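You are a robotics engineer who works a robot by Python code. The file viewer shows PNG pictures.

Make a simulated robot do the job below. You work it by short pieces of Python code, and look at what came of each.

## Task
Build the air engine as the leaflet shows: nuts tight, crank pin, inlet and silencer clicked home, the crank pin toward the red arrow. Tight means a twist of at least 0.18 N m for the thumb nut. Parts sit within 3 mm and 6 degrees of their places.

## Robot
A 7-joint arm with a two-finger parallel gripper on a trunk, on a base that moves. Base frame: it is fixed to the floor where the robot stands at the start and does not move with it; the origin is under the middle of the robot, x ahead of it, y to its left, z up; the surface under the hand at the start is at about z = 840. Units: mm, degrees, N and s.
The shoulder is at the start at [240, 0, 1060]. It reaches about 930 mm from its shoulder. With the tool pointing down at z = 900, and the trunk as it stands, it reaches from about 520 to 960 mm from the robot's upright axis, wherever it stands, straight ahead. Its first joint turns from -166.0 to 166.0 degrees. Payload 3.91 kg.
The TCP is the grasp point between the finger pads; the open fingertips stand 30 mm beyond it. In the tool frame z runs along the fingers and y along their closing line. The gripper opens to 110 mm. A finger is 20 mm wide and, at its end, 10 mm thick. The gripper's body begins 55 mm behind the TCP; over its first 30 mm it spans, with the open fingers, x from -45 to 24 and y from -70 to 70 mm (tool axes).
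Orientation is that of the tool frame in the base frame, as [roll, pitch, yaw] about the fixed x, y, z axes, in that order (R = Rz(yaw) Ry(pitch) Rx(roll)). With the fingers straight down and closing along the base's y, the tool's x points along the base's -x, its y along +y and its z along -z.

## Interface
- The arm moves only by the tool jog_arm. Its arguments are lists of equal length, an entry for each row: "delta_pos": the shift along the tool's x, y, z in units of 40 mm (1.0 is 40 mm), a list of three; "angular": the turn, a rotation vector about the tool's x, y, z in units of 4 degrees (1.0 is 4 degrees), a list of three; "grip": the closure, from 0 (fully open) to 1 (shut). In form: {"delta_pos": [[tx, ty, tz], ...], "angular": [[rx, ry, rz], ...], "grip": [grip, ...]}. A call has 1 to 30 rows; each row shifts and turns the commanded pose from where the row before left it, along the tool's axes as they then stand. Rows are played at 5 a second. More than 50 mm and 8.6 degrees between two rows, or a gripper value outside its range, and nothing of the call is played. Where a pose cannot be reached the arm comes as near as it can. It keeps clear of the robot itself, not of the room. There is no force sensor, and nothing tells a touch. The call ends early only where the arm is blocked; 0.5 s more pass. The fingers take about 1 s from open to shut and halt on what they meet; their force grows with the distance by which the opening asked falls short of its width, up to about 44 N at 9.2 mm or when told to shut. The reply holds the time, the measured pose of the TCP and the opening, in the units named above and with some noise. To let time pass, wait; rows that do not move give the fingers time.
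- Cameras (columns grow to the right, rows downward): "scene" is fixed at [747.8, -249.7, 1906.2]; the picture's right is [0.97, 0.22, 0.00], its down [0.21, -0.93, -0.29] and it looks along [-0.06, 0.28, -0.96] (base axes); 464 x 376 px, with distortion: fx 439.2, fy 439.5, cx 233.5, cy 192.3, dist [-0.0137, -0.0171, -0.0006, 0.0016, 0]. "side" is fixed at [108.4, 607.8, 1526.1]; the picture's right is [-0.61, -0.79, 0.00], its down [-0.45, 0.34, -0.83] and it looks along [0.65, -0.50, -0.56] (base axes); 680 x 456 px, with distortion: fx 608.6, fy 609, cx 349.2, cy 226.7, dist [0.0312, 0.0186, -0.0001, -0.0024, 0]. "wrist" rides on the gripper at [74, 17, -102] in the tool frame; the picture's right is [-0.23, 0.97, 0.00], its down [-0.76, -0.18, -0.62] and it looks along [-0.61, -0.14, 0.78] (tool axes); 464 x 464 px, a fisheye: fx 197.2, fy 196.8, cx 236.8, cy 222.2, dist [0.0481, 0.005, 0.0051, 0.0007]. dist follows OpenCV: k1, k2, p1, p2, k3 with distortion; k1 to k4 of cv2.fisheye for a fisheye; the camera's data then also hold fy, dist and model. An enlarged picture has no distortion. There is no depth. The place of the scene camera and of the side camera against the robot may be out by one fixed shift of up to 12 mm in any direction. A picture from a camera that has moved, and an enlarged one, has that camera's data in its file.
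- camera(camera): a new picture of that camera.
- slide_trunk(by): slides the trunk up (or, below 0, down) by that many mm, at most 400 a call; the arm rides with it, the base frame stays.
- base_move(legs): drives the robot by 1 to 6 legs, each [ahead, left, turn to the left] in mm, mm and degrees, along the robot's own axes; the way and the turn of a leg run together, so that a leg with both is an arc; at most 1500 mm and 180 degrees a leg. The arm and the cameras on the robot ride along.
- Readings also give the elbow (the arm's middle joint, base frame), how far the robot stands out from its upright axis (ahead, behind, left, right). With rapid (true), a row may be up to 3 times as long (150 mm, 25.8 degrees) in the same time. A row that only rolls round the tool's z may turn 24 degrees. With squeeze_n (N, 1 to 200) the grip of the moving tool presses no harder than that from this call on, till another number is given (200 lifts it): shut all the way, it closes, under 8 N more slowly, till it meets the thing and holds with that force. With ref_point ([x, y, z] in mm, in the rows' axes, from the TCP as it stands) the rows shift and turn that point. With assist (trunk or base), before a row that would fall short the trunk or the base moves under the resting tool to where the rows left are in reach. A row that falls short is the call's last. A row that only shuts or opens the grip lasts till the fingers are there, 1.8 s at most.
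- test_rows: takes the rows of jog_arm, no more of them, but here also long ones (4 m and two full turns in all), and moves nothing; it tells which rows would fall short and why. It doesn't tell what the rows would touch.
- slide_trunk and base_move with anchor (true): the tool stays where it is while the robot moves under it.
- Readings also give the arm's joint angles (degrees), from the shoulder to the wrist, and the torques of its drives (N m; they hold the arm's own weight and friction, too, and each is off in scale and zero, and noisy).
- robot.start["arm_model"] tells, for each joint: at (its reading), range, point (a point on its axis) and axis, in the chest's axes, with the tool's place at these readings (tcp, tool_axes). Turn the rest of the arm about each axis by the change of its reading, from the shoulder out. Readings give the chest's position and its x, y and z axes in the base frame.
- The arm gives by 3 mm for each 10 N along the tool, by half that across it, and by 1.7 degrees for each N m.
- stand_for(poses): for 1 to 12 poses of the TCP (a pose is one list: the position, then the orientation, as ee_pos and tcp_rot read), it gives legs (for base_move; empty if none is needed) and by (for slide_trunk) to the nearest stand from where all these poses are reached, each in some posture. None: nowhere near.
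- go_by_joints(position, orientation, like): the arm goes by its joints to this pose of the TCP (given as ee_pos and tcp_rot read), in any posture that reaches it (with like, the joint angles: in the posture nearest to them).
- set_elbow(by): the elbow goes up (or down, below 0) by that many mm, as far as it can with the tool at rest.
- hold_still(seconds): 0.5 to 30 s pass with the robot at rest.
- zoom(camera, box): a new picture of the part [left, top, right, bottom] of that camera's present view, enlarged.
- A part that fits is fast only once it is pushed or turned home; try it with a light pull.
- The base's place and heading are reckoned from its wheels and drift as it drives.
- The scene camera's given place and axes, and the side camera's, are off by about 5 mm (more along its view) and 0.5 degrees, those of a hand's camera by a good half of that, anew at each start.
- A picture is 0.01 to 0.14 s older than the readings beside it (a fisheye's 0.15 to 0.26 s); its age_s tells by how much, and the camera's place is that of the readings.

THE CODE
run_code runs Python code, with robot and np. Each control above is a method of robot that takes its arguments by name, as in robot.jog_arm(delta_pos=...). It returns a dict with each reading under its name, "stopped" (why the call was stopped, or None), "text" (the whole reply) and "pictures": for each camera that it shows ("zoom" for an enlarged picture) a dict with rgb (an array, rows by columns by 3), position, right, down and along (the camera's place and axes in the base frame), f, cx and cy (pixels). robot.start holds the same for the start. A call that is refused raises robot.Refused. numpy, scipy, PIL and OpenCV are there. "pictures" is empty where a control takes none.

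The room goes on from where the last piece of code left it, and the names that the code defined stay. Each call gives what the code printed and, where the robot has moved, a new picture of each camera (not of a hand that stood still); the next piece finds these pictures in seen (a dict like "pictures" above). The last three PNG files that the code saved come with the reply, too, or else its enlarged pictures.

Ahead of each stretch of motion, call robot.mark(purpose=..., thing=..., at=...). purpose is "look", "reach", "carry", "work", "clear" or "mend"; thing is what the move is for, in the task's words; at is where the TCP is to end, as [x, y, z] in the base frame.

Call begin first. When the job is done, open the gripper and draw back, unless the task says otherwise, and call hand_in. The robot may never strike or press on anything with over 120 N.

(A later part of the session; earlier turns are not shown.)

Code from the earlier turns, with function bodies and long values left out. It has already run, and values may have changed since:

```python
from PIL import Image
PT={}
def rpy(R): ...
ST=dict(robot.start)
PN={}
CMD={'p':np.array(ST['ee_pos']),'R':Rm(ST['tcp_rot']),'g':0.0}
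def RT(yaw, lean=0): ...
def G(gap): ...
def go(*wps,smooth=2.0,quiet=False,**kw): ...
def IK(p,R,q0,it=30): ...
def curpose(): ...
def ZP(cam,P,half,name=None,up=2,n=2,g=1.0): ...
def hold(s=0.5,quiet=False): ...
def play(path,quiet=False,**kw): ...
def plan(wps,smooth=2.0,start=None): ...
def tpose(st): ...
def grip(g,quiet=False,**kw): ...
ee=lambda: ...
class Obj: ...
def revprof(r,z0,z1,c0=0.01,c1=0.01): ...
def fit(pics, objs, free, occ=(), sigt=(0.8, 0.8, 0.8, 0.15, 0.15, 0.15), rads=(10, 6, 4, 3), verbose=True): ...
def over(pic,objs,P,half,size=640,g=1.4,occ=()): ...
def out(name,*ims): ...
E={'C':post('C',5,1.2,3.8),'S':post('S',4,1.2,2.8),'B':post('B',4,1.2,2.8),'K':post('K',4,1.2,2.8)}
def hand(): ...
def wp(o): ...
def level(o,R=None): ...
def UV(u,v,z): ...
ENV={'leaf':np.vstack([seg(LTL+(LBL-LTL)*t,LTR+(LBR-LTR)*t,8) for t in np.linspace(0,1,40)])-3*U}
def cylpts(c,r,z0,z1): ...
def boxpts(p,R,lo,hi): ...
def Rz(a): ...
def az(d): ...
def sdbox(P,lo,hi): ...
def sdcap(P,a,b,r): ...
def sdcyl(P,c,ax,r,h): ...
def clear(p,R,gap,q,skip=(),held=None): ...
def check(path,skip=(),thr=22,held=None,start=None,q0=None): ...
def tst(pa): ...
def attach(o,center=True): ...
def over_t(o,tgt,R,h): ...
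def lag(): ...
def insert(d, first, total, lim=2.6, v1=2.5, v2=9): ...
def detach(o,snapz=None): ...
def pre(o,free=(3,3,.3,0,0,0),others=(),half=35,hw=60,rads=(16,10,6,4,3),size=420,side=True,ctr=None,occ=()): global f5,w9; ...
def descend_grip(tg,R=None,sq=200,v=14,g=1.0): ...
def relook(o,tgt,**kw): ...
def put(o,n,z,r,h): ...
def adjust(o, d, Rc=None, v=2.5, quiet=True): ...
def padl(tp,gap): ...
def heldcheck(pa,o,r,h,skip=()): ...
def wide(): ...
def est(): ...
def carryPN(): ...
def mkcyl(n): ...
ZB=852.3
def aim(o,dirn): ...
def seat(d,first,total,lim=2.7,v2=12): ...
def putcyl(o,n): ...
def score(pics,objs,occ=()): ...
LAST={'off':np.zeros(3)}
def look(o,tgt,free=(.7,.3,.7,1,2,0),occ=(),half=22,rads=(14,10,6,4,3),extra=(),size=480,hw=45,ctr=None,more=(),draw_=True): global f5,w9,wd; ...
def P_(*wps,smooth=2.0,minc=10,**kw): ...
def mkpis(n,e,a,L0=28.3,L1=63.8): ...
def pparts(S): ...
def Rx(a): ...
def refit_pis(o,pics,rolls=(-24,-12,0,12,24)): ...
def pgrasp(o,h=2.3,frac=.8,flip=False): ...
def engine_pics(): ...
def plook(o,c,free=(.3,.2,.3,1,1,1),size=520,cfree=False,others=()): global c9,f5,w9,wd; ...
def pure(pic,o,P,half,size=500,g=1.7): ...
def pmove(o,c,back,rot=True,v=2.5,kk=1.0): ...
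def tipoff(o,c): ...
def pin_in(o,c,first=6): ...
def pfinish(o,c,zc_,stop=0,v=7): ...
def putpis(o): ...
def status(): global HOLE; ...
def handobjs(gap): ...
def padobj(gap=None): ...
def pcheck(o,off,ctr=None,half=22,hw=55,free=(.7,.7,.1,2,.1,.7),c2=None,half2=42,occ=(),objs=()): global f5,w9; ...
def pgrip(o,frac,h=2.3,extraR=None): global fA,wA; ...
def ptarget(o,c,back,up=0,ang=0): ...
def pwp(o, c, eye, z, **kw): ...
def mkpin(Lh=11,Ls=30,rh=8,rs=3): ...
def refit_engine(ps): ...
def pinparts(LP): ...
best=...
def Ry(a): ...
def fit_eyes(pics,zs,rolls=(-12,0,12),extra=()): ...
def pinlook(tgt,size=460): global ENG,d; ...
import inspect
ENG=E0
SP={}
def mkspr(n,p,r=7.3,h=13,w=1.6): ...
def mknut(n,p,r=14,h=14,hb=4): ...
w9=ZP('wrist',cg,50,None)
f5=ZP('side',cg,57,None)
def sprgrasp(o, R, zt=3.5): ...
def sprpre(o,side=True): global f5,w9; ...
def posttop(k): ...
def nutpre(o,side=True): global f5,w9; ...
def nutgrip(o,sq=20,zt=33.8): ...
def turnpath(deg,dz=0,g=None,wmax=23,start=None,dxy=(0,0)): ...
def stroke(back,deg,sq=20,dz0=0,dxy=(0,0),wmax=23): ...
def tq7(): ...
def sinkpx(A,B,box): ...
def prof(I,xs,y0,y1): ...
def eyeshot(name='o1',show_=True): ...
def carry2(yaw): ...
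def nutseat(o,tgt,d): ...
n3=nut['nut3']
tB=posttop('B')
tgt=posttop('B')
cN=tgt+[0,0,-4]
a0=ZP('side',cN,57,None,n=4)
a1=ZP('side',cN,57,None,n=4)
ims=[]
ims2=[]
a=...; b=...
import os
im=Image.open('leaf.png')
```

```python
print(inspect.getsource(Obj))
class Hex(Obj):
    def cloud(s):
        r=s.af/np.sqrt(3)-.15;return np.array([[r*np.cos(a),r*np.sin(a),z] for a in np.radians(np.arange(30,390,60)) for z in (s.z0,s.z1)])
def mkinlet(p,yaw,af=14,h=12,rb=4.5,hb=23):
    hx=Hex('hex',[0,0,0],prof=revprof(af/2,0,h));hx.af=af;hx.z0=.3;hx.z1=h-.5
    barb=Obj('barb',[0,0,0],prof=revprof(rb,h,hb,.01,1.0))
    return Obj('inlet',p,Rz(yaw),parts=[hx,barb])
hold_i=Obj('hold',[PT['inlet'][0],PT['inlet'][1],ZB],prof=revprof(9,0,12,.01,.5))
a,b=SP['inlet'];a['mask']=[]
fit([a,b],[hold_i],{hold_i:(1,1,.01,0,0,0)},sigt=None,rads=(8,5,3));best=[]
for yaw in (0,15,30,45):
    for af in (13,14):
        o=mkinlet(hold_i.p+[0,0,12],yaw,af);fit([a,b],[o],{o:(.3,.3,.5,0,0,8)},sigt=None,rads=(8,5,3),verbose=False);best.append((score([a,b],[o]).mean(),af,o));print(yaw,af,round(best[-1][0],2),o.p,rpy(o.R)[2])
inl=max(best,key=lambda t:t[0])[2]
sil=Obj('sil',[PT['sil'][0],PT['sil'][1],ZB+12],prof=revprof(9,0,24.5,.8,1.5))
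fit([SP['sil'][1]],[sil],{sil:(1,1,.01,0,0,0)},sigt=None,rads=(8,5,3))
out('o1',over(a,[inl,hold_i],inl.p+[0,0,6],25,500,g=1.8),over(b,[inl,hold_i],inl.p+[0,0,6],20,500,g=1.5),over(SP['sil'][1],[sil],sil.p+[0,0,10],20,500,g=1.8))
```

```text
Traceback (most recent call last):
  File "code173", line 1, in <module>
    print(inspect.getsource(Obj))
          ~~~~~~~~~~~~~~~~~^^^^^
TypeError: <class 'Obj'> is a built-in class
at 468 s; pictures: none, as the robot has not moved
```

```python
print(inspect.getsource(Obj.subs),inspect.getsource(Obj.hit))
class Hex(Obj):
    def cloud(s):
        r=s.af/np.sqrt(3)-.15;return np.array([[r*np.cos(a),r*np.sin(a),z] for a in np.radians(np.arange(30,390,60)) for z in (s.z0,s.z1)])
def mkinlet(p,yaw,af=14,h=12,rb=4.5,hb=23):
    hx=Hex('hex',[0,0,0],prof=revprof(af/2,0,h));hx.af=af;hx.z0=.3;hx.z1=h-.5
    barb=Obj('barb',[0,0,0],prof=revprof(rb,h,hb,.01,1.0))
    return Obj('inlet',p,Rz(yaw),parts=[hx,barb])
hold_i=Obj('hold',[PT['inlet'][0],PT['inlet'][1],ZB],prof=revprof(9,0,12,.01,.5))
a,b=SP['inlet'];a['mask']=[]
fit([a,b],[hold_i],{hold_i:(1,1,.01,0,0,0)},sigt=None,rads=(8,5,3));best=[]
for yaw in (0,15,30,45):
    for af in (13,14):
        o=mkinlet(hold_i.p+[0,0,12],yaw,af);fit([a,b],[o],{o:(.3,.3,.5,0,0,8)},sigt=None,rads=(8,5,3),verbose=False);best.append((score([a,b],[o]).mean(),af,o));print(yaw,af,round(best[-1][0],2),o.p,rpy(o.R)[2])
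inl=max(best,key=lambda t:t[0])[2]
sil=Obj('sil',[PT['sil'][0],PT['sil'][1],ZB+12],prof=revprof(9,0,24.5,.8,1.5))
fit([SP['sil'][1]],[sil],{sil:(1,1,.01,0,0,0)},sigt=None,rads=(8,5,3))
out('o1',over(a,[inl,hold_i],inl.p+[0,0,6],25,500,g=1.8),over(b,[inl,hold_i],inl.p+[0,0,6],20,500,g=1.5),over(SP['sil'][1],[sil],sil.p+[0,0,10],20,500,g=1.8))
```

```text
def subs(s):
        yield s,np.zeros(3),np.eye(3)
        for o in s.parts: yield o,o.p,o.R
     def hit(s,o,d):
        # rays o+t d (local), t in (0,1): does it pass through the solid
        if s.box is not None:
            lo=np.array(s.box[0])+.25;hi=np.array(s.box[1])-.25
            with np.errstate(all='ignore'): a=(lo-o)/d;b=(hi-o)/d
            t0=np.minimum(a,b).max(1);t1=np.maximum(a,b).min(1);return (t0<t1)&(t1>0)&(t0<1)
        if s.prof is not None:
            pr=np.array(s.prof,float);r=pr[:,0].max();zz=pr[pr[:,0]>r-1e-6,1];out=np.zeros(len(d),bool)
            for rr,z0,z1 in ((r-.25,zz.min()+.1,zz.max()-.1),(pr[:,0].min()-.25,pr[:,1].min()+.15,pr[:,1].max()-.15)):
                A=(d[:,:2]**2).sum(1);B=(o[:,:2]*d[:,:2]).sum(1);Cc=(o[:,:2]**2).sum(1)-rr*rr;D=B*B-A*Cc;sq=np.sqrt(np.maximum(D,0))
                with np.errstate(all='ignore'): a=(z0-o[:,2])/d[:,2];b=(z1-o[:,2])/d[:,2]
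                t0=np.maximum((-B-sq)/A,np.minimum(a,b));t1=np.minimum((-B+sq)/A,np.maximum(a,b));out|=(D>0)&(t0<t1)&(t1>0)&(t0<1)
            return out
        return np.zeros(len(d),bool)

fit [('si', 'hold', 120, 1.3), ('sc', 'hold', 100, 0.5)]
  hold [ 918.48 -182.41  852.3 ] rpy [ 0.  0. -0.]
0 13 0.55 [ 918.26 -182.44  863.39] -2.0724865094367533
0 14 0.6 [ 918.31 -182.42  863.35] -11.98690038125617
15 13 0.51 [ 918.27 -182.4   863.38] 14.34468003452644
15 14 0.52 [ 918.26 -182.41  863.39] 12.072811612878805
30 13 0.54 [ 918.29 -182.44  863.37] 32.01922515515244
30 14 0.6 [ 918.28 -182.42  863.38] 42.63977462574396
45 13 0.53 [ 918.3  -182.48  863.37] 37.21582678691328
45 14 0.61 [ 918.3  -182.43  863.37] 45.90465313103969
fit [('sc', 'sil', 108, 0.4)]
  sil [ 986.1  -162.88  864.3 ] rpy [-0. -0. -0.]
at 468 s; pictures: o1.png
```

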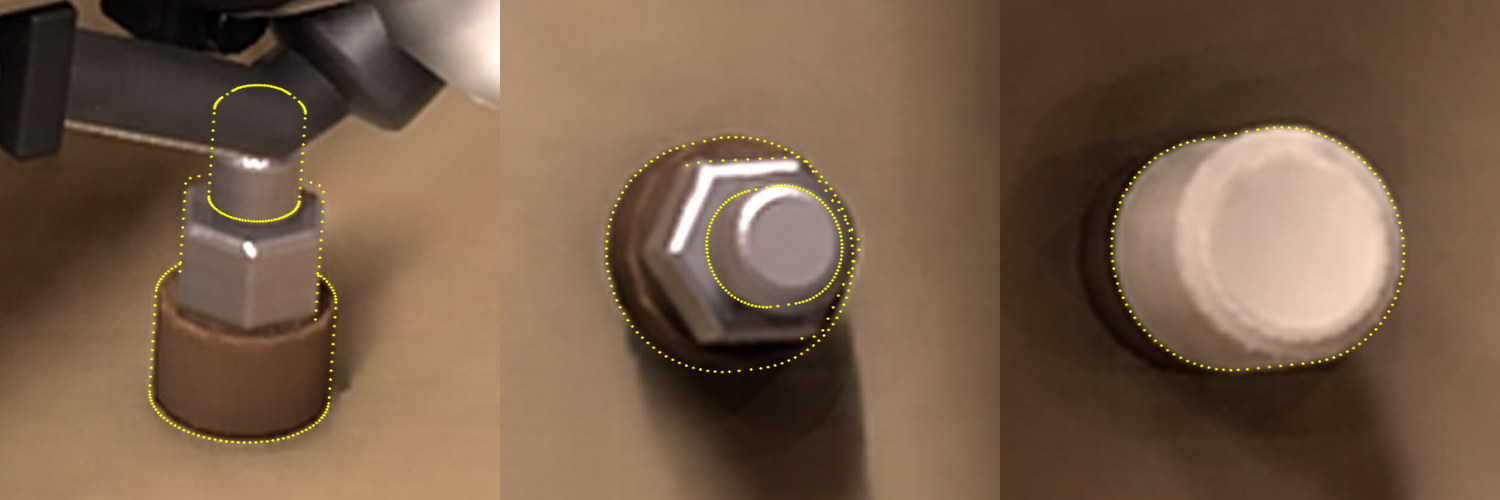

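```python
inl=mkinlet([918.3,-182.45,863.5],45.8,13.8,12,4.0,24)
sil=Obj('sil',[986.1,-162.9,863.6],prof=revprof(8.9,0,25.3,.8,1.5))
def leangrasp(o,R,zc,zt):
    # the finger axis passes through the part's axis zc above its origin; the middle of the finger ends stands zt above it
    a=R[:,2];c=o.p+[0,0,zc];s=(zc-zt)/-a[2];return c+a*s-30*a
Rs=RT(-160,-25);tgs=leangrasp(sil,Rs,15,7);print(tgs)
y0=az(-CMD['R'][:,0]);print(y0)
ENV['nut3']=cylpts(tB,14,927.5,937.7)
C0=dict(CMD);CMD['g']=G(37)
up=CMD['p']+[0,0,27]
wps=[dict(p=up,v=18),dict(p=[655,190,992],R=RT(-95,-4),v=42),dict(p=[675,20,985],R=RT(-110,-10),v=44),dict(p=[770,-222,970],R=RT(-145,-20),v=44),dict(p=[900,-205,950],R=Rs,g=G(30),v=42),dict(p=tgs+[-10,-6,32],v=34),dict(p=tgs+[-2,-1,24],v=14)]
try: pa=P_(*wps,skip=('nut3','B','spr2','sil'));tst(pa)
except RuntimeError as e: print(e)
check(plan(wps+[dict(p=tgs,v=10)]),skip=('nut3','B','spr2','sil'),thr=45)
CMD.update(C0)
```

```text
[ 977.69 -165.96  897.79]
-87.00000000000001
23 rows; ik 0.0 q [ 41.  89. -78.  49. -93.  74. -13.] q7 -15 -6 elbow [ 536. -210. 1060.] {'body/leaf': (1, 22), 'wrist/leaf': (17, 22)}
path too close: {('body', 'leaf'): np.float64(8.569842816857909)} ik 0.0
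25 rows; ik 0.0 q [ 41.  87. -79.  49. -94.  72. -13.] q7 -15 -6 elbow [ 536. -209. 1048.] {'body/leaf': (2, 21), 'wrist/leaf': (17, 21), 'fing/cylA': (18, 0), 'fing/inlet': (22, 19), 'arm/leaf': (29, 21)}
at 468 s; pictures: none, as the robot has not moved
```

```python
qs=np.array([41,87,-79,49,-94,72,-13.])
def scan(o,zc,zt,yaws,leans,gap,skip):
    for yaw in yaws:
        for ln in leans:
            R=RT(yaw,ln);tg=leangrasp(o,R,zc,zt);w={};q=qs.copy();q[6]=np.clip((-yaw-173+180)%360-180,-170,170)
            for dz in (0,26):
                p=tg+[0,0,dz];q,e=IK(p,R,q,it=120)
                for k,v in clear(p,R,gap,q,skip).items():
                    if v<w.get(k,40): w[k]=round(float(v))
            print(yaw,ln,'ik',round(e,1),'q4',round(q[3]),'q7',round(q[6]),{'%s/%s'%k:v for k,v in w.items()})
scan(sil,15,7,(-150,-140,-130,-120),(-25,-30,-35),30,('sil',))
print('inlet')
scan(inl,7,4.5,(-164.2,-104.2),(-10,-15,-20,-25),26,('inlet','sil'))
```

```text
-150 -25 ik 0.0 q4 43 q7 -27 {'body/leaf': 9, 'wrist/leaf': 28}
-150 -30 ik 0.0 q4 49 q7 -26 {'body/leaf': 16, 'wrist/leaf': 35, 'fing/inlet': 38, 'body/inlet': 39}
-150 -35 ik 0.0 q4 54 q7 -25 {'body/leaf': 23, 'fing/inlet': 34, 'body/inlet': 32}
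-140 -25 ik 0.0 q4 34 q7 -42 {'body/leaf': 20, 'fing/inlet': 38, 'wrist/leaf': 38, 'wrist/shelf': 35}
-140 -30 ik 0.0 q4 40 q7 -41 {'body/leaf': 27, 'fing/inlet': 34}
-140 -35 ik 0.0 q4 45 q7 -41 {'fing/inlet': 31, 'body/inlet': 34, 'body/leaf': 34}
-130 -25 ik 1.0 q4 13 q7 -63 {'wrist/shelf': 22, 'fing/inlet': 33, 'body/leaf': 31}
-130 -30 ik 0.0 q4 25 q7 -59 {'fing/inlet': 31, 'body/leaf': 38}
-130 -35 ik 0.0 q4 31 q7 -58 {'fing/inlet': 28, 'body/inlet': 37}
-120 -25 ik 16.1 q4 3 q7 -77 {'wrist/shelf': 12, 'fing/inlet': 30, 'arm/shelf': 37}
-120 -30 ik 12.9 q4 3 q7 -79 {'fing/inlet': 28, 'wrist/shelf': 26}
-120 -35 ik 10.2 q4 3 q7 -80 {'fing/inlet': 26, 'body/inlet': 38}
inlet
-164.2 -10 ik 0.0 q4 56 q7 -5 {'body/leaf': 18, 'wrist/leaf': 11, 'arm/leaf': 25}
-164.2 -15 ik 0.0 q4 62 q7 -2 {'wrist/leaf': 11, 'arm/leaf': 31, 'body/leaf': 30}
-164.2 -20 ik 0.0 q4 68 q7 -1 {'wrist/leaf': 14}
-164.2 -25 ik 0.0 q4 73 q7 1 {'wrist/leaf': 32}
-104.2 -10 ik 0.0 q4 36 q7 -75 {'cam/leaf': -1, 'wrist/leaf': 38, 'wrist/shelf': 34}
-104.2 -15 ik 0.0 q4 35 q7 -76 {'cam/leaf': 9}
-104.2 -20 ik 0.0 q4 34 q7 -78 {'cam/leaf': 19}
-104.2 -25 ik 0.0 q4 33 q7 -80 {'cam/leaf': 30}
at 468 s; pictures: none, as the robot has not moved
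```

```python
detach(n3);n3.R=np.eye(3);n3.p=np.r_[tB[:2],tB[2]-13.3];ENG.append(n3)
Rs=RT(-142,-33);tgs=leangrasp(sil,Rs,16,8);print(tgs)
C0=dict(CMD);CMD['g']=G(37)
hvs=tgs-Rs[:,2]*12+[0,0,16]
wps=[dict(p=up,v=18),dict(p=[655,190,992],R=RT(-95,-5),v=42),dict(p=[675,20,985],R=RT(-110,-13),v=44),dict(p=[770,-225,970],R=RT(-135,-26),v=44),dict(p=[900,-222,950],R=Rs,g=G(30),v=42),dict(p=hvs+[-12,-9,8],v=34),dict(p=hvs,v=12)]
pa=P_(*wps,skip=('nut3','B','spr2','sil'),thr=32);tst(pa)
CMD.update(C0)
robot.mark(purpose='clear',thing='thumb nut',at=up.round(1).tolist())
grip(G(37),quiet=True)
robot.mark(purpose='reach',thing='silencer',at=tgs.round(1).tolist())
play(pa);hold(quiet=True)
def fitpre(o,zc=12,others=(),side=True,free=(.4,.4,.3,0,0,0)):
    global w9,f5
    k=carryPN();c=o.p+[0,0,zc];w9=ZP('wrist',c,50,None,n=3);f5=ZP('side',c,57,None,n=3);pd=padobj();p0=o.p.copy()
    pics=[w9,f5] if side else [w9];ob=[o,pd]+list(others)
    PN[k]=np.r_[est()[0]-tpose(ST)[0],0,0,0]
    fit(pics,ob,{o:free},sigt=(2,2,1.5,.15,.15,.15),rads=(16,10,6,4,3),verbose=False)
    tp=hand();print('moved',o.p-p0,rpy(o.R)[2],'hand-cmd',tp[0]-CMD['p'],'score',score(pics,ob),'in hand',tp[1].T@(o.p-tp[0]))
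    out('o1',over(f5,ob,c,40,560,g=1.8),over(w9,ob,c,34,560,g=1.8))
fitpre(sil)
a,b=eyeshot('o2')
```

```text
[ 977.32 -169.76  896.76]
23 rows; ik 0.0 q [ 43.  86. -72.  47. -86.  73. -37.] q7 -37 -6 elbow [ 527. -222. 1042.] {'body/leaf': (30, 2), 'wrist/leaf': (31, 0)}
every row is in reach
t 474.3 pos [ 969.9 -174.5  918.9] err [-2.27 -0.72 -3.92] [0.19 0.02 0.01] cam [-1.2 -3.7  0.9] gap 30.1 q [43.4, 85.6, -73.0, 47.3, -85.0, 72.6, -37.5] tq [0.19, 28.76, 7.72, 1.94, 0.1, -0.37, -0.11] elb [525.8, -223.0, 1043.2] 
moved [ 0.1  -0.31  0.39] -7.024073313304085e-11 hand-cmd [-3.07 -2.77 -6.55] score [0.4  0.38] in hand [-10.47   0.4   55.63]
at 475 s; pictures: scene, wrist, side, o1.png, o2.png
```

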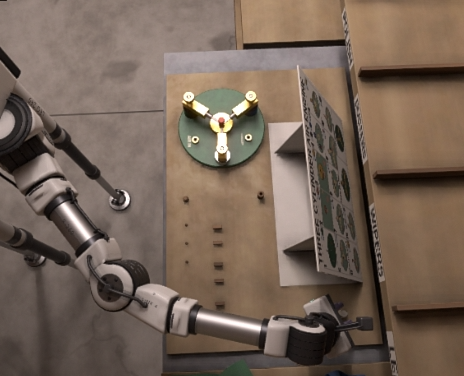

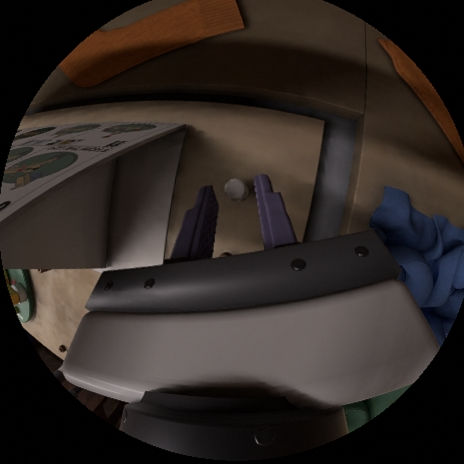

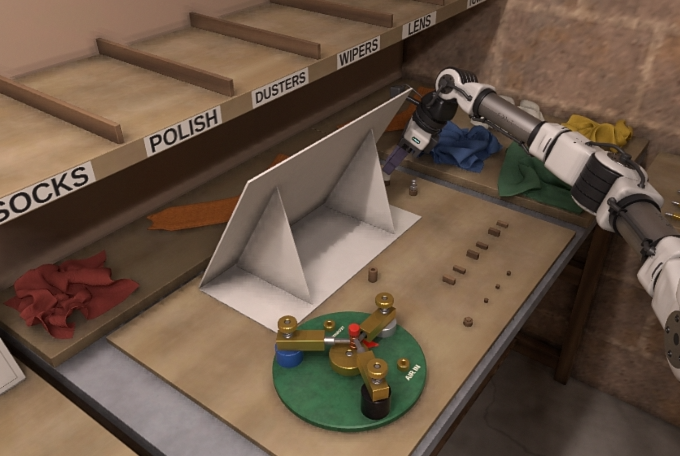

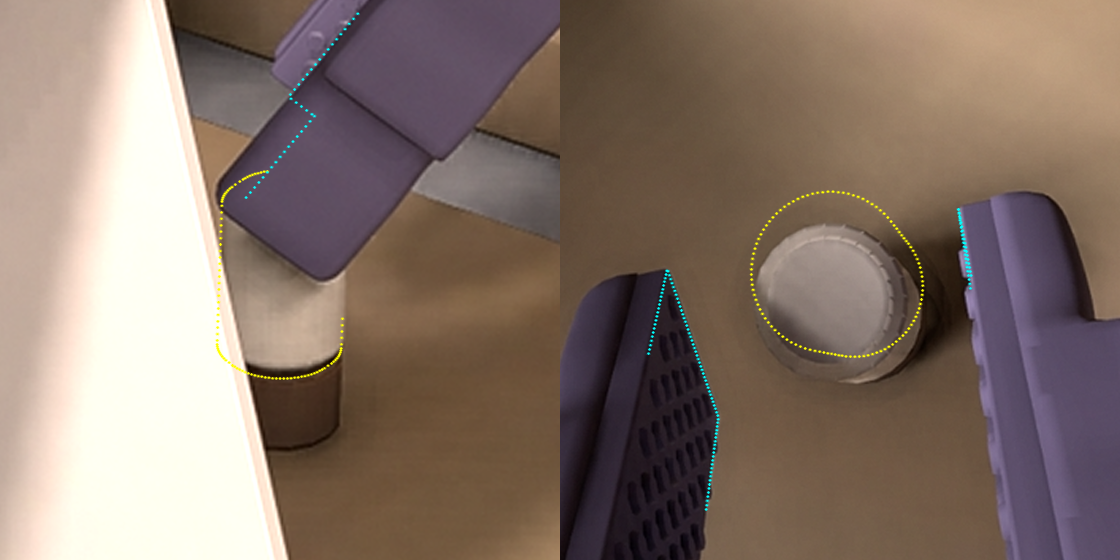

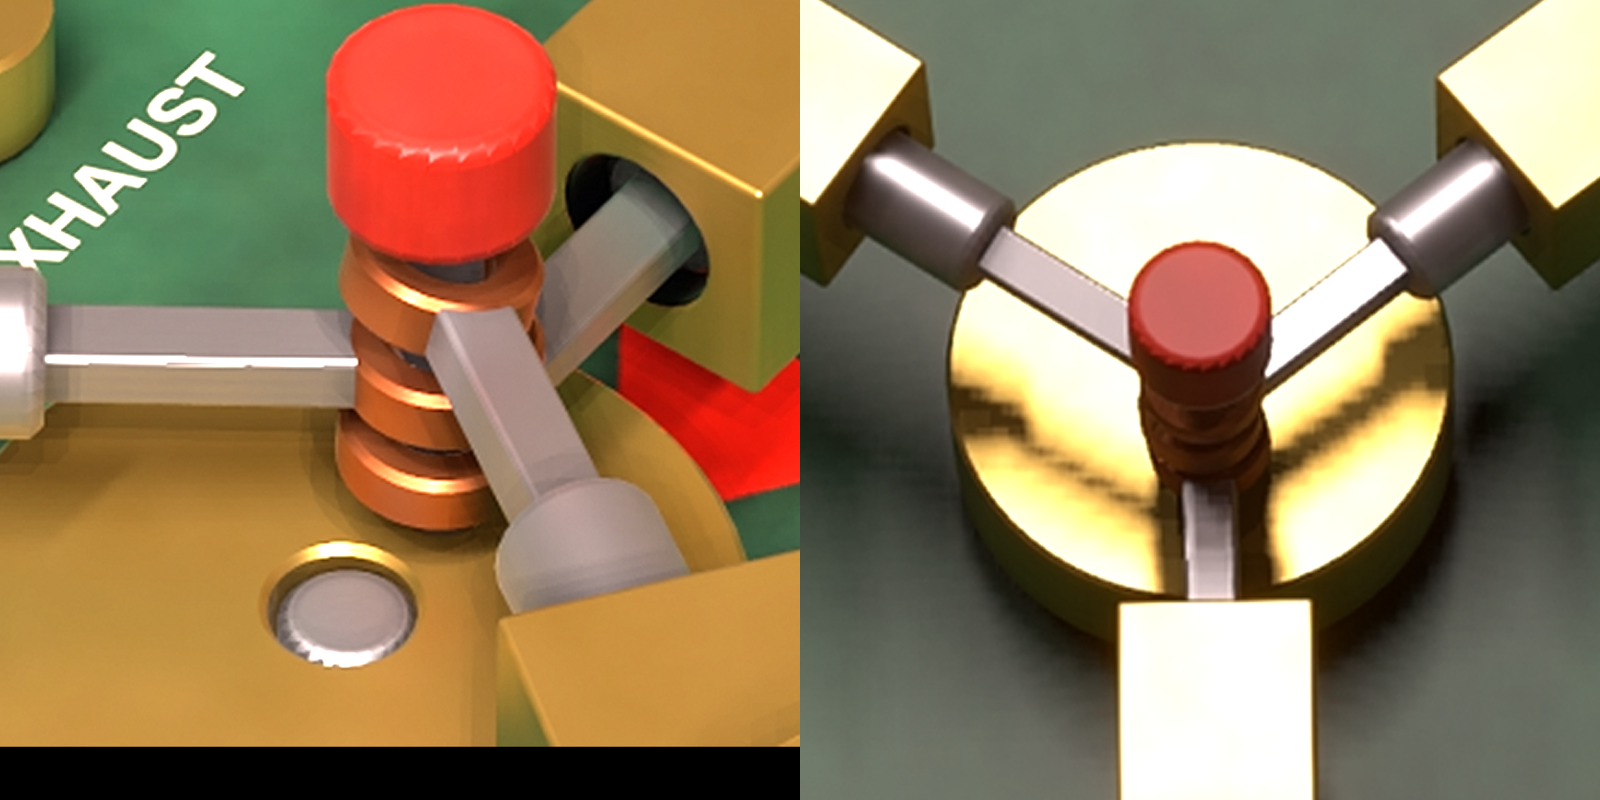

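```python
def fitpre(o,zc=12,others=(),free=(.4,.4,.3,0,0,0),new=True,starts=None,mask=()):
    global w9,f5
    k=curpose();c=o.p+[0,0,zc]
    if new: k=carryPN();w9=ZP('wrist',c,50,None,n=3);f5=ZP('side',c,57,None,n=3)
    pd=padobj();p0,R0=o.p.copy(),o.R.copy();pics=[w9,f5];ob=[o,pd]+list(others);res=[];e0=tpose(ST)[0]
    for st in (starts or [CMD['p']+[x,y,z] for x in (-1.5,1.5) for y in (-2,.5) for z in (-4,-1)]):
        o.p,o.R=p0.copy(),R0.copy();PN[k]=np.r_[st-e0,0,0,0]
        fit(pics,ob,{o:free},sigt=(3,3,3,.15,.15,.15),rads=(16,10,6,4,3),verbose=False);res.append((score(pics,ob).mean(),PN[k].copy(),o.p.copy(),o.R.copy()))
    _,PN[k],o.p,o.R=max(res,key=lambda r_:r_[0]);tp=hand();LAST['off']=tp[0]-CMD['p']
    print([round(float(r_[0]),2) for r_ in res],'moved',o.p-p0,rpy(o.R)[2],'hand-cmd',LAST['off'],'score',score(pics,ob),'in hand',tp[1].T@(o.p-tp[0]))
    out('o1',over(f5,ob,c,40,560,g=1.8),over(w9,ob,c,34,560,g=1.8))
sil=Obj('sil',[986.0,-162.9,865.2],prof=revprof(8.9,0,24,.8,1.5))
fitpre(sil,new=False)
```

```text
[0.72, 0.72, 0.66, 0.55, 0.58, 0.53, 0.68, 0.49] moved [-0.02 -0.36  0.25] -2.2027473630078933e-11 hand-cmd [-0.15 -1.63 -3.24] score [0.52 0.91] in hand [-14.2   -0.54  55.42]
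at 475 s; pictures: o1.png
```

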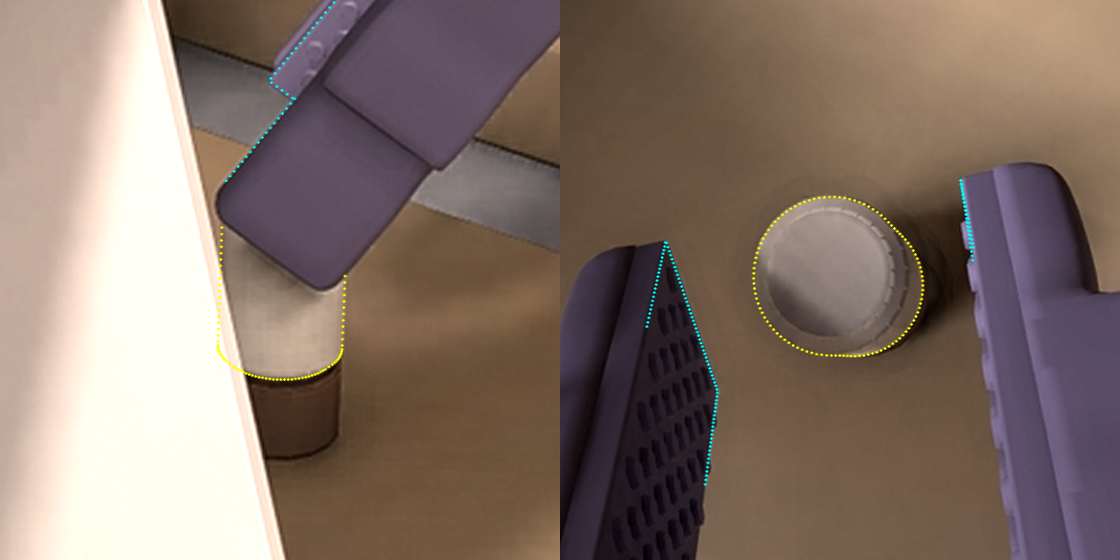

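```python
tg=leangrasp(sil,CMD['R'],15,7.5);off=LAST['off']
go(dict(p=tg-off+[0,0,8]-CMD['R'][:,2]*2,v=14),dict(p=tg-off,v=8),smooth=1.5,quiet=True);grip(1.0,squeeze_n=200)
hold(quiet=True)
fitpre(sil,starts=[CMD['p']+off,CMD['p']+off+[0,0,1.5],CMD['p']+off-[0,0,1.5]],free=(.5,.5,.1,0,0,0))
```

```text
t 477.3 pos [ 976.9 -169.   897.9] err [-0.19 -0.31 -3.45] [ 0.32 -0.    0.06] cam [-2.7 -1.6  0.4] gap 15.8 q [42.1, 84.2, -73.6, 45.7, -85.5, 71.0, -38.5] tq [-0.33, 29.46, 7.78, 1.86, 0.2, -0.3, -0.03] elb [528.8, -213.8, 1033.1] 
[0.46, 0.46, 0.43] moved [-0.05  0.05 -0.  ] -1.5878806941136867e-10 hand-cmd [ 0.59 -0.59 -3.35] score [0.49 0.43] in hand [-9.25  0.46 32.84]
at 478 s; pictures: scene, wrist, side, o1.png
```

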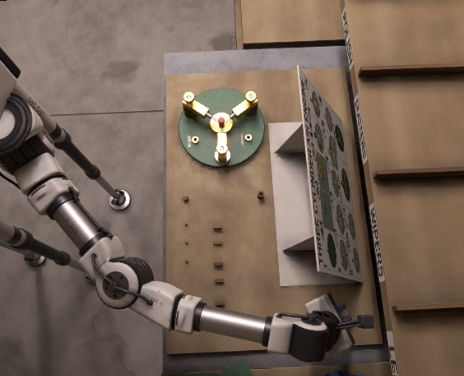

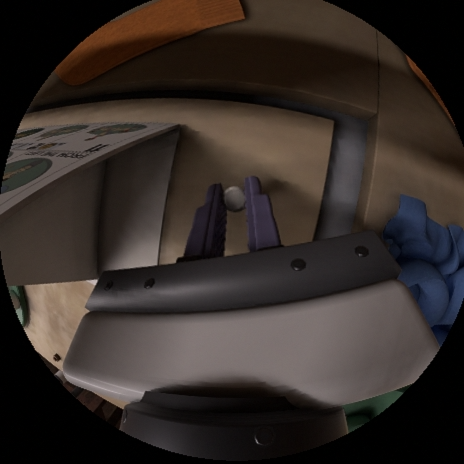

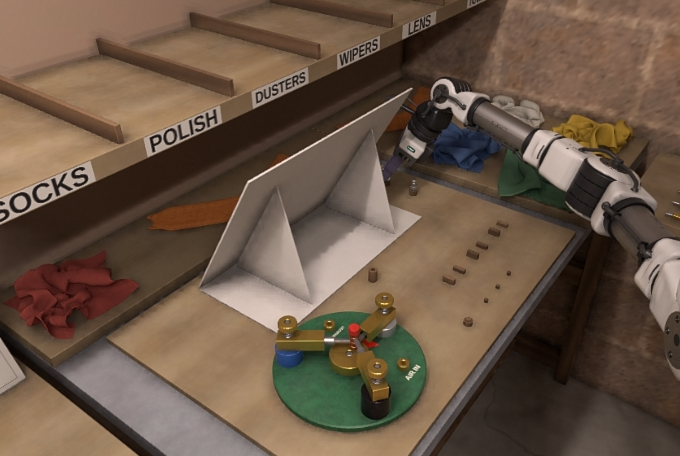

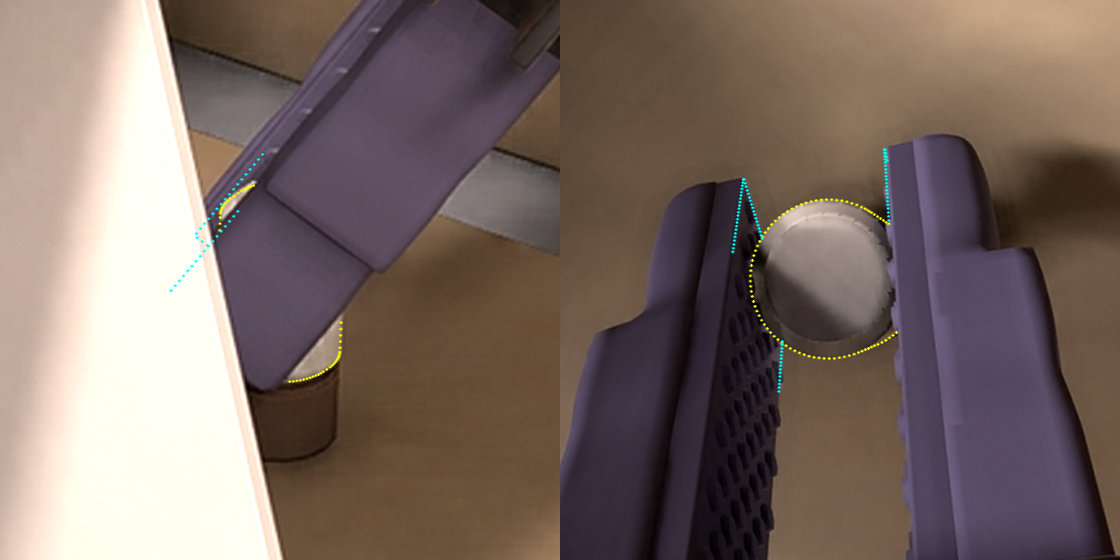

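```python
tp=hand();sil.p=tp[1].T@(sil.p-tp[0]);sil.p[1]=0;sil.R=tp[1].T@sil.R;sil.tool=True
ENV['sil']=cylpts([986,-163],9.5,ZB,ZB+12)
stem=Obj('stem',[0,0,0],prof=revprof(4,-13,0,.6,.01));sil.parts=[stem]
tgt=E['exh'].p.copy();Rp=RT(-78,-33);hv=over_t(sil,tgt,Rp,13+7)
p0=CMD['p'].copy()
wps=[dict(p=p0+[0,0,16],v=8),dict(p=p0+[-6,-5,34],v=18),dict(p=[900,-222,955],v=38),dict(p=[775,-222,972],R=RT(-130,-33),v=44),dict(p=[690,10,975],R=RT(-95,-33),v=44),dict(p=hv+[0,-30,40],R=Rp,v=42),dict(p=hv+[0,-3,10],v=26),dict(p=hv,v=10)]
pa=P_(*wps,skip=('sil',),thr=30,held=([-25,-9,8],[10,9,48]));tst(pa)
check(plan(wps+[dict(p=hv-[0,0,22],v=10)]),skip=('sil','exh'),thr=30)
robot.mark(purpose='carry',thing='silencer',at=over_t(sil,tgt,Rp,0).round(1).tolist())
play(pa);hold(quiet=True)
d=look(sil,tgt,free=(.7,.3,.7,1,2,0),half=30,hw=50,ctr=tgt+[0,0,20],size=600)
```

```text
23 rows; ik 0.0 q [ 41.  81. -77. 108. -76.  79. -36.] q7 -38 -33 elbow [ 532. -210. 1008.] {'held/exh': (-1, 22), 'held/inlet': (8, 5), 'body/gus1': (27, 22), 'wrist/leaf': (29, 21)}
every row is in reach
25 rows; ik 0.0 q [ 42.  79. -79. 109. -78.  77. -37.] q7 -38 -33 elbow [ 528. -211.  996.] {'body/nut1': (11, 24), 'body/S': (13, 24), 'body/gus1': (22, 24), 'body/spr1': (25, 24), 'wrist/leaf': (29, 20)}
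t 482.7 pos [682.4 200.4 926.9] err [-3.27  0.14 -2.08] [-0.03 -0.35 -0.12] cam [ 0.2 -3.2 -0.8] gap 16.0 q [41.8, 78.9, -76.8, 109.2, -77.3, 78.9, -35.9] tq [-0.32, 19.22, 10.47, 1.55, 0.1, -0.41, 0.0] elb [522.3, -212.4, 1004.8] 
sil in hand [-9.86  0.15 33.66] world [681.83 208.84 893.21] axis [-0.02  0.01  1.  ] yaw 63.8 to target [  1.73   1.32 -16.81] | hand-cmd [-2.19 -1.46 -2.21] scores [np.float64(0.66), np.float64(0.66), np.float64(0.66)] [0.72 0.72 0.54]
at 483 s; pictures: scene, wrist, side, o1.png
```

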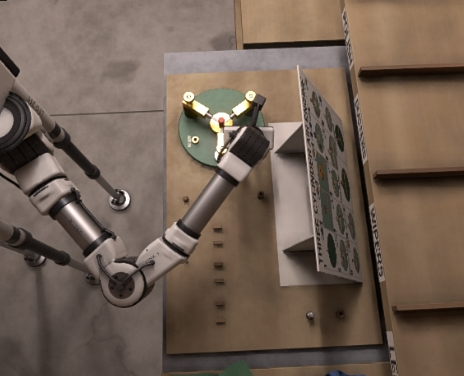

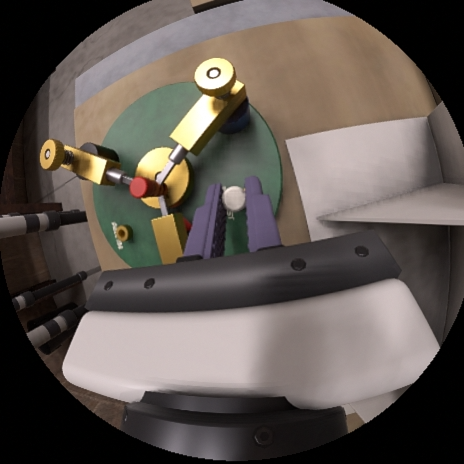

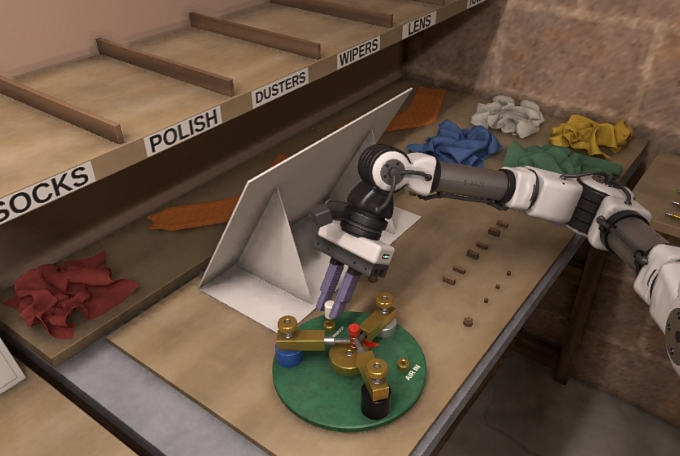

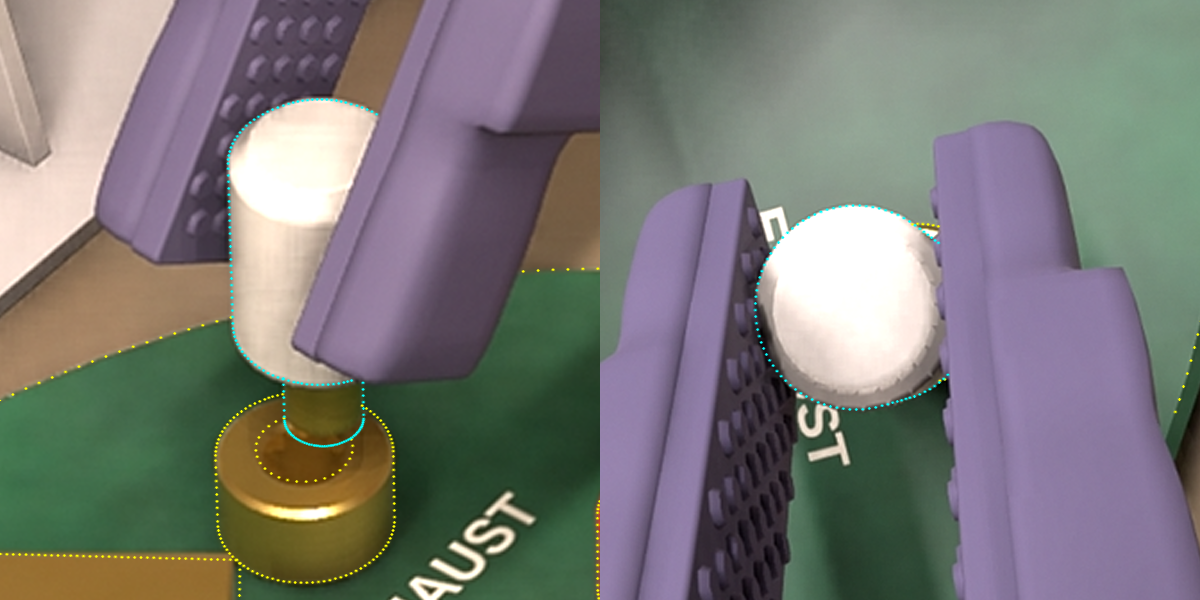

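```python
def tipoff(o,tgt,L):
    p,R=wp(o);t=np.array(tgt)-(p-R[:,2]*L);print('tip to port',t.round(2),'axis',R[:,2].round(3));return t
adjust(sil,[d[0],d[1],d[2]+13+1.6],level(sil))
d=relook(sil,tgt,half=30,hw=50,ctr=tgt+[0,0,16],size=600);t=tipoff(sil,tgt,13)
print(ST['joint torques'])
```

```text
sil in hand [-9.88  0.18 33.68] world [684.62 210.74 889.73] axis [ 0. -0.  1.] yaw 63.9 to target [ -1.05  -0.57 -13.33] | hand-cmd [-1.17 -0.88 -3.45] scores [np.float64(0.64), np.float64(0.64), np.float64(0.64)] [0.72 0.68 0.53]
tip to port [-1.04 -0.58 -0.33] axis [ 0. -0.  1.]
[0.0, 20.03, 10.75, 1.67, 0.18, -0.33, -0.09]
at 485 s; pictures: scene, wrist, side, o1.png
```

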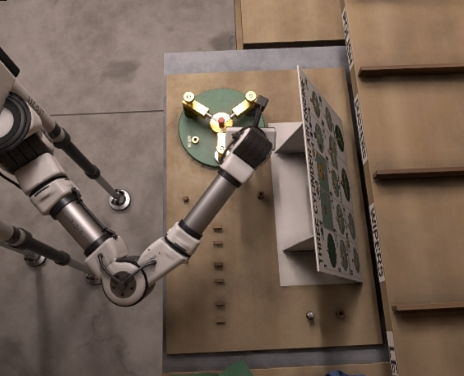

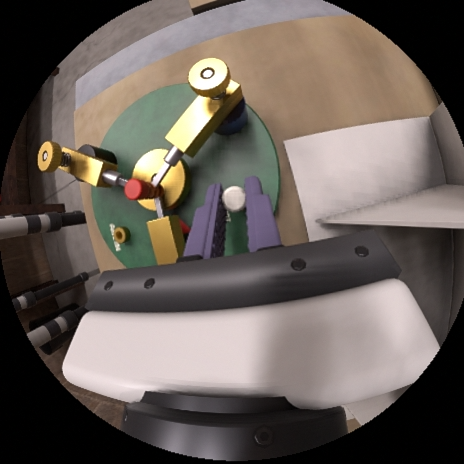

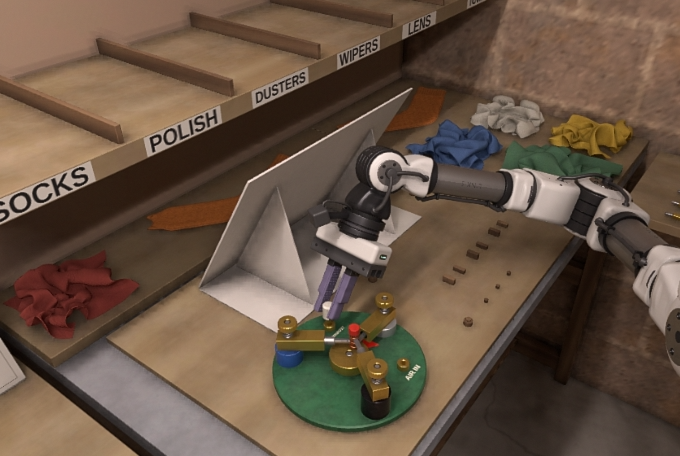

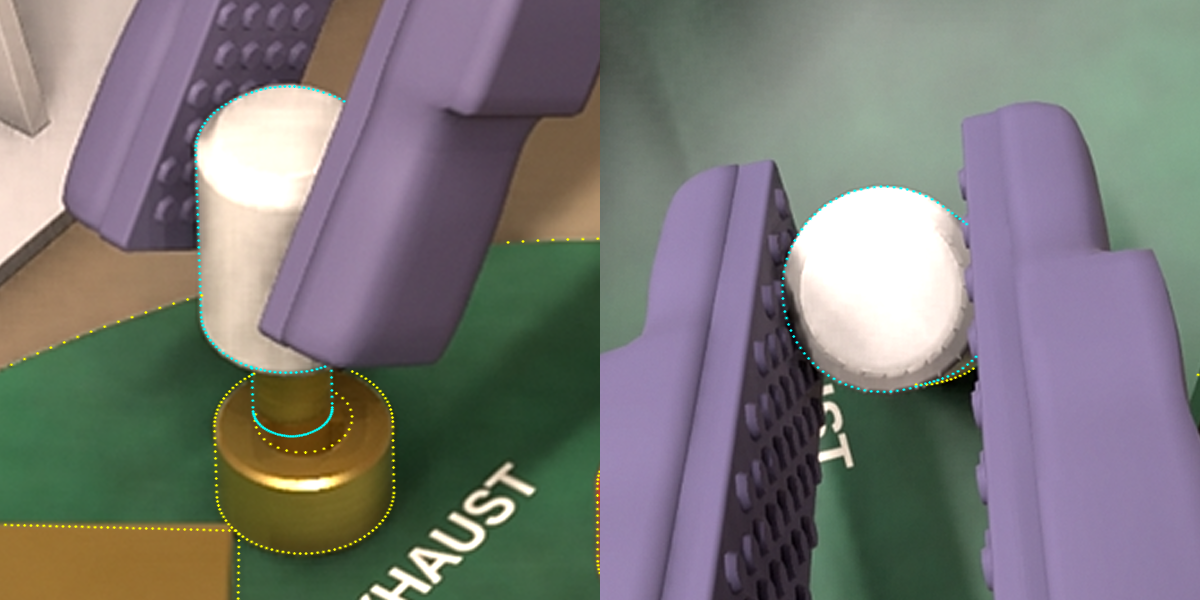

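```python
p0=CMD['p'].copy()
go(dict(p=p0+[t[0]*.85,t[1]*.85,0],v=1),dict(p=p0+[t[0]*.85,t[1]*.85,-5],v=2),smooth=1)
d=relook(sil,tgt,half=30,hw=50,ctr=tgt+[0,0,14],size=600);t=tipoff(sil,tgt,13)
print(ST['joint torques'])
```

```text
t 486.1 pos [685.5 199.8 919.1] err [-1.56 -0.95 -2.54] [ 0.11 -0.36  0.07] cam [ 0.4 -1.8 -1.2] gap 16.0 q [41.7, 78.0, -77.4, 108.3, -77.3, 78.6, -36.8] tq [0.09, 18.83, 10.31, 1.61, 0.16, -0.45, -0.06] elb [527.6, -210.4, 994.5] 
sil in hand [-9.87  0.21 33.73] world [683.86 210.16 885.05] axis [ 0. -0.  1.] yaw 63.9 to target [-0.29  0.   -8.65] | hand-cmd [-1.07 -1.01 -3.09] scores [np.float64(0.64), np.float64(0.64), np.float64(0.64)] [0.72 0.64 0.56]
tip to port [-0.28 -0.03  4.35] axis [ 0. -0.  1.]
[0.07, 19.8, 10.69, 1.13, 0.23, -0.33, -0.06]
at 487 s; pictures: scene, wrist, side, o1.png
```

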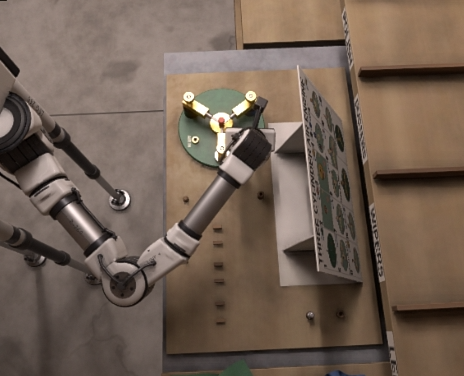

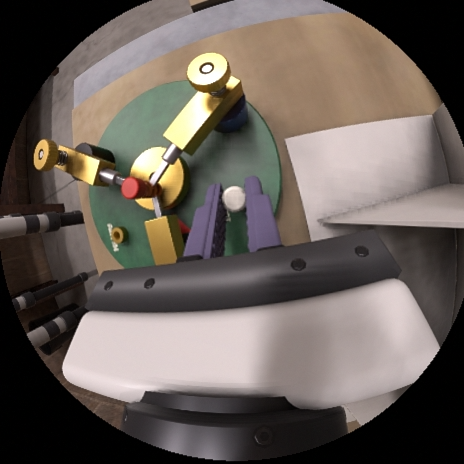

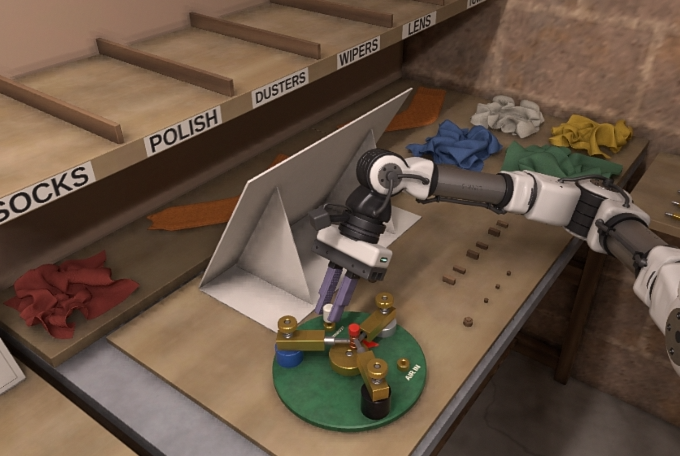

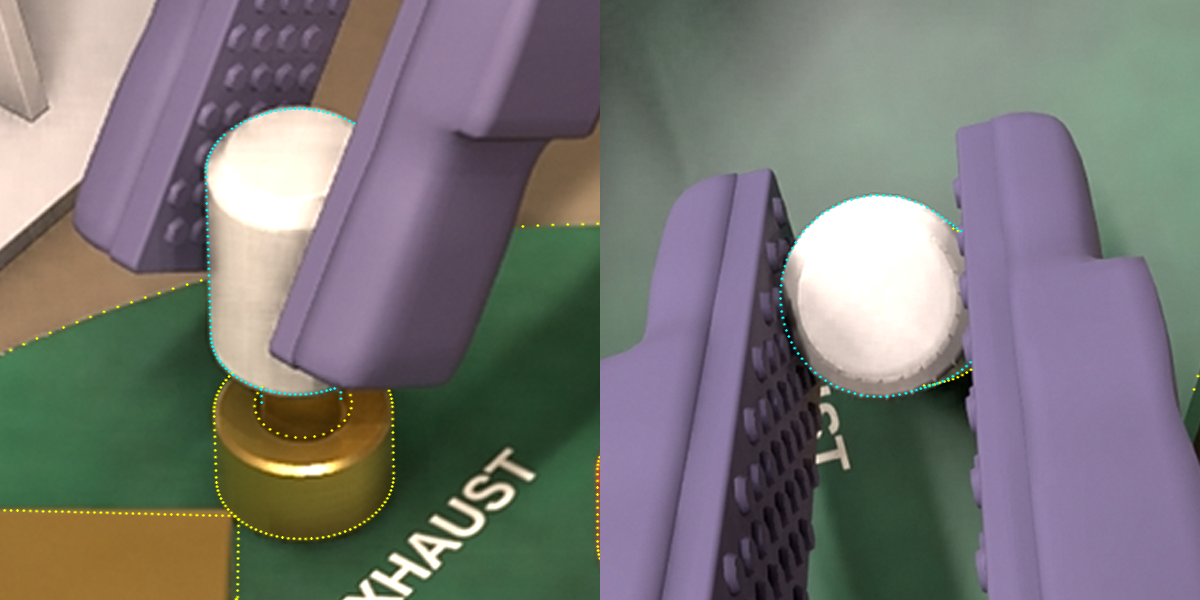

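```python
robot.mark(purpose='work',thing='silencer',at=(CMD['p']+[0,0,-12]).round(1).tolist())
p0=CMD['p'].copy();aw=CMD['R'][:,2].copy();aw[2]=0;aw/=np.linalg.norm(aw)
pS=p0+[-.25,0,-8.65]
go(dict(p=pS,v=3),dict(p=pS+[0,0,-7]+aw*1.6,v=2.5),smooth=1)
LAST['off']=LAST['off']+[0,0,7]-aw*1.6
d=relook(sil,tgt,half=30,hw=50,ctr=tgt+[0,0,10],size=600,free=(.4,.2,.4,1,1,0));print(ST['joint torques'])
fP=f5
```

```text
t 488.2 pos [684.7 200.3 910.3] err [-1.75 -2.01  4.31] [ 0.22 -0.42 -0.08] cam [ 1.9 -3.   0.1] gap 15.8 q [41.8, 77.3, -78.3, 108.1, -77.8, 78.1, -37.4] tq [1.51, 14.57, 1.08, 0.0, -1.1, 0.95, -0.05] elb [526.1, -210.7, 995.2] 
sil in hand [-9.92  0.35 33.77] world [683.73 210.19 877.59] axis [-0.01 -0.    1.  ] yaw 63.7 to target [-0.16 -0.03 -1.19] | hand-cmd [-0.7  -2.66  5.13] scores [np.float64(0.65), np.float64(0.65), np.float64(0.53)] [0.73 0.65 0.58]
[0.71, 15.36, 1.58, 0.03, -1.04, 0.9, -0.04]
at 489 s; pictures: scene, wrist, side, o1.png
```

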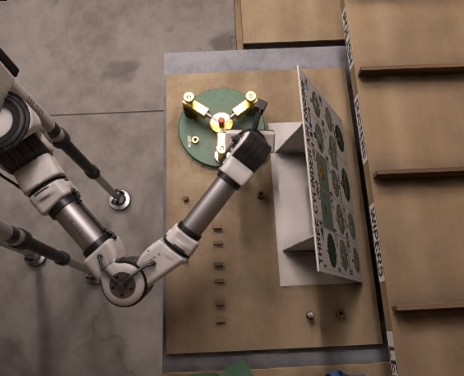

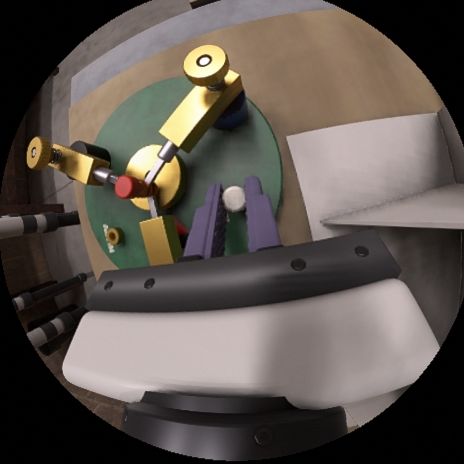

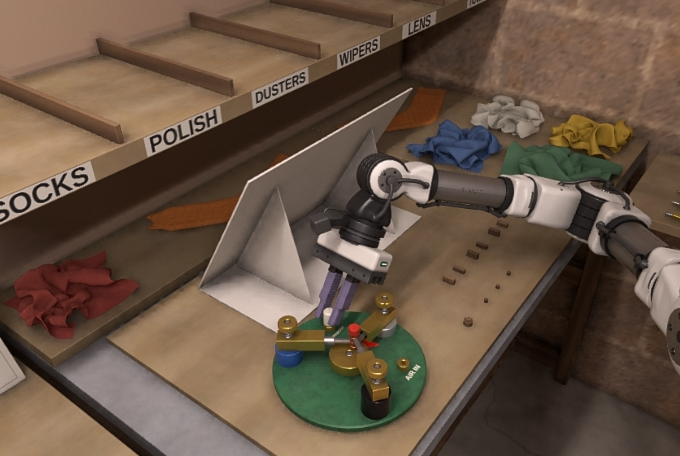

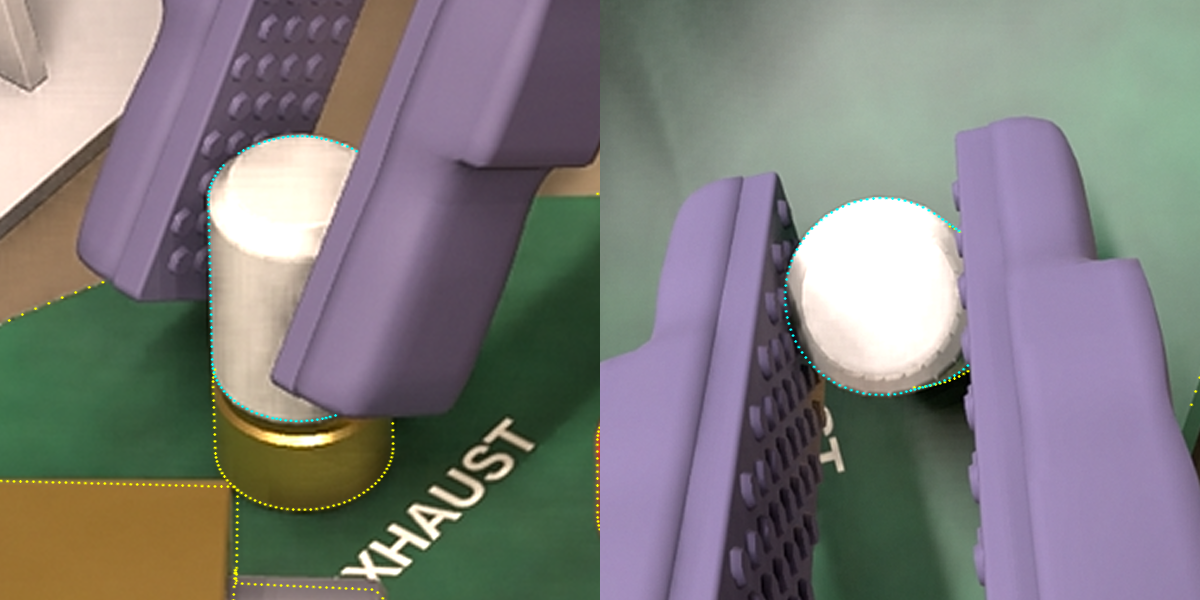

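```python
go(dict(p=CMD['p']+[0,0,-3]+aw*.7,v=2.5),smooth=1)
LAST['off']=LAST['off']+[0,0,3]-aw*.7
d=relook(sil,tgt,half=30,hw=50,ctr=tgt+[0,0,10],size=600,free=(.4,.2,.4,1,1,0));print(ST['joint torques'])
out('o2',over(fP,[],tgt+[0,0,6],18,600,g=1.3),over(f5,[],tgt+[0,0,6],18,600,g=1.3));fP2=f5
```

```text
t 489.4 pos [684.7 200.2 910.3] err [-1.59 -2.79  7.31] [ 0.3  -0.32 -0.03] cam [ 1.6 -1.9 -1.4] gap 15.8 q [41.9, 77.2, -78.3, 108.2, -77.8, 78.0, -37.4] tq [0.09, 14.06, -0.79, 0.09, -1.08, 1.12, -0.08] elb [527.0, -207.5, 991.0] 
sil in hand [-9.93  0.46 33.65] world [683.81 210.2  877.56] axis [-0.01 -0.    1.  ] yaw 63.5 to target [-0.24 -0.03 -1.16] | hand-cmd [-0.59 -3.35  7.99] scores [np.float64(0.65), np.float64(0.65), np.float64(0.48)] [0.72 0.66 0.58]
[0.1, 13.97, -0.09, 0.27, -1.17, 1.06, -0.01]
at 490 s; pictures: scene, wrist, side, o1.png, o2.png
```

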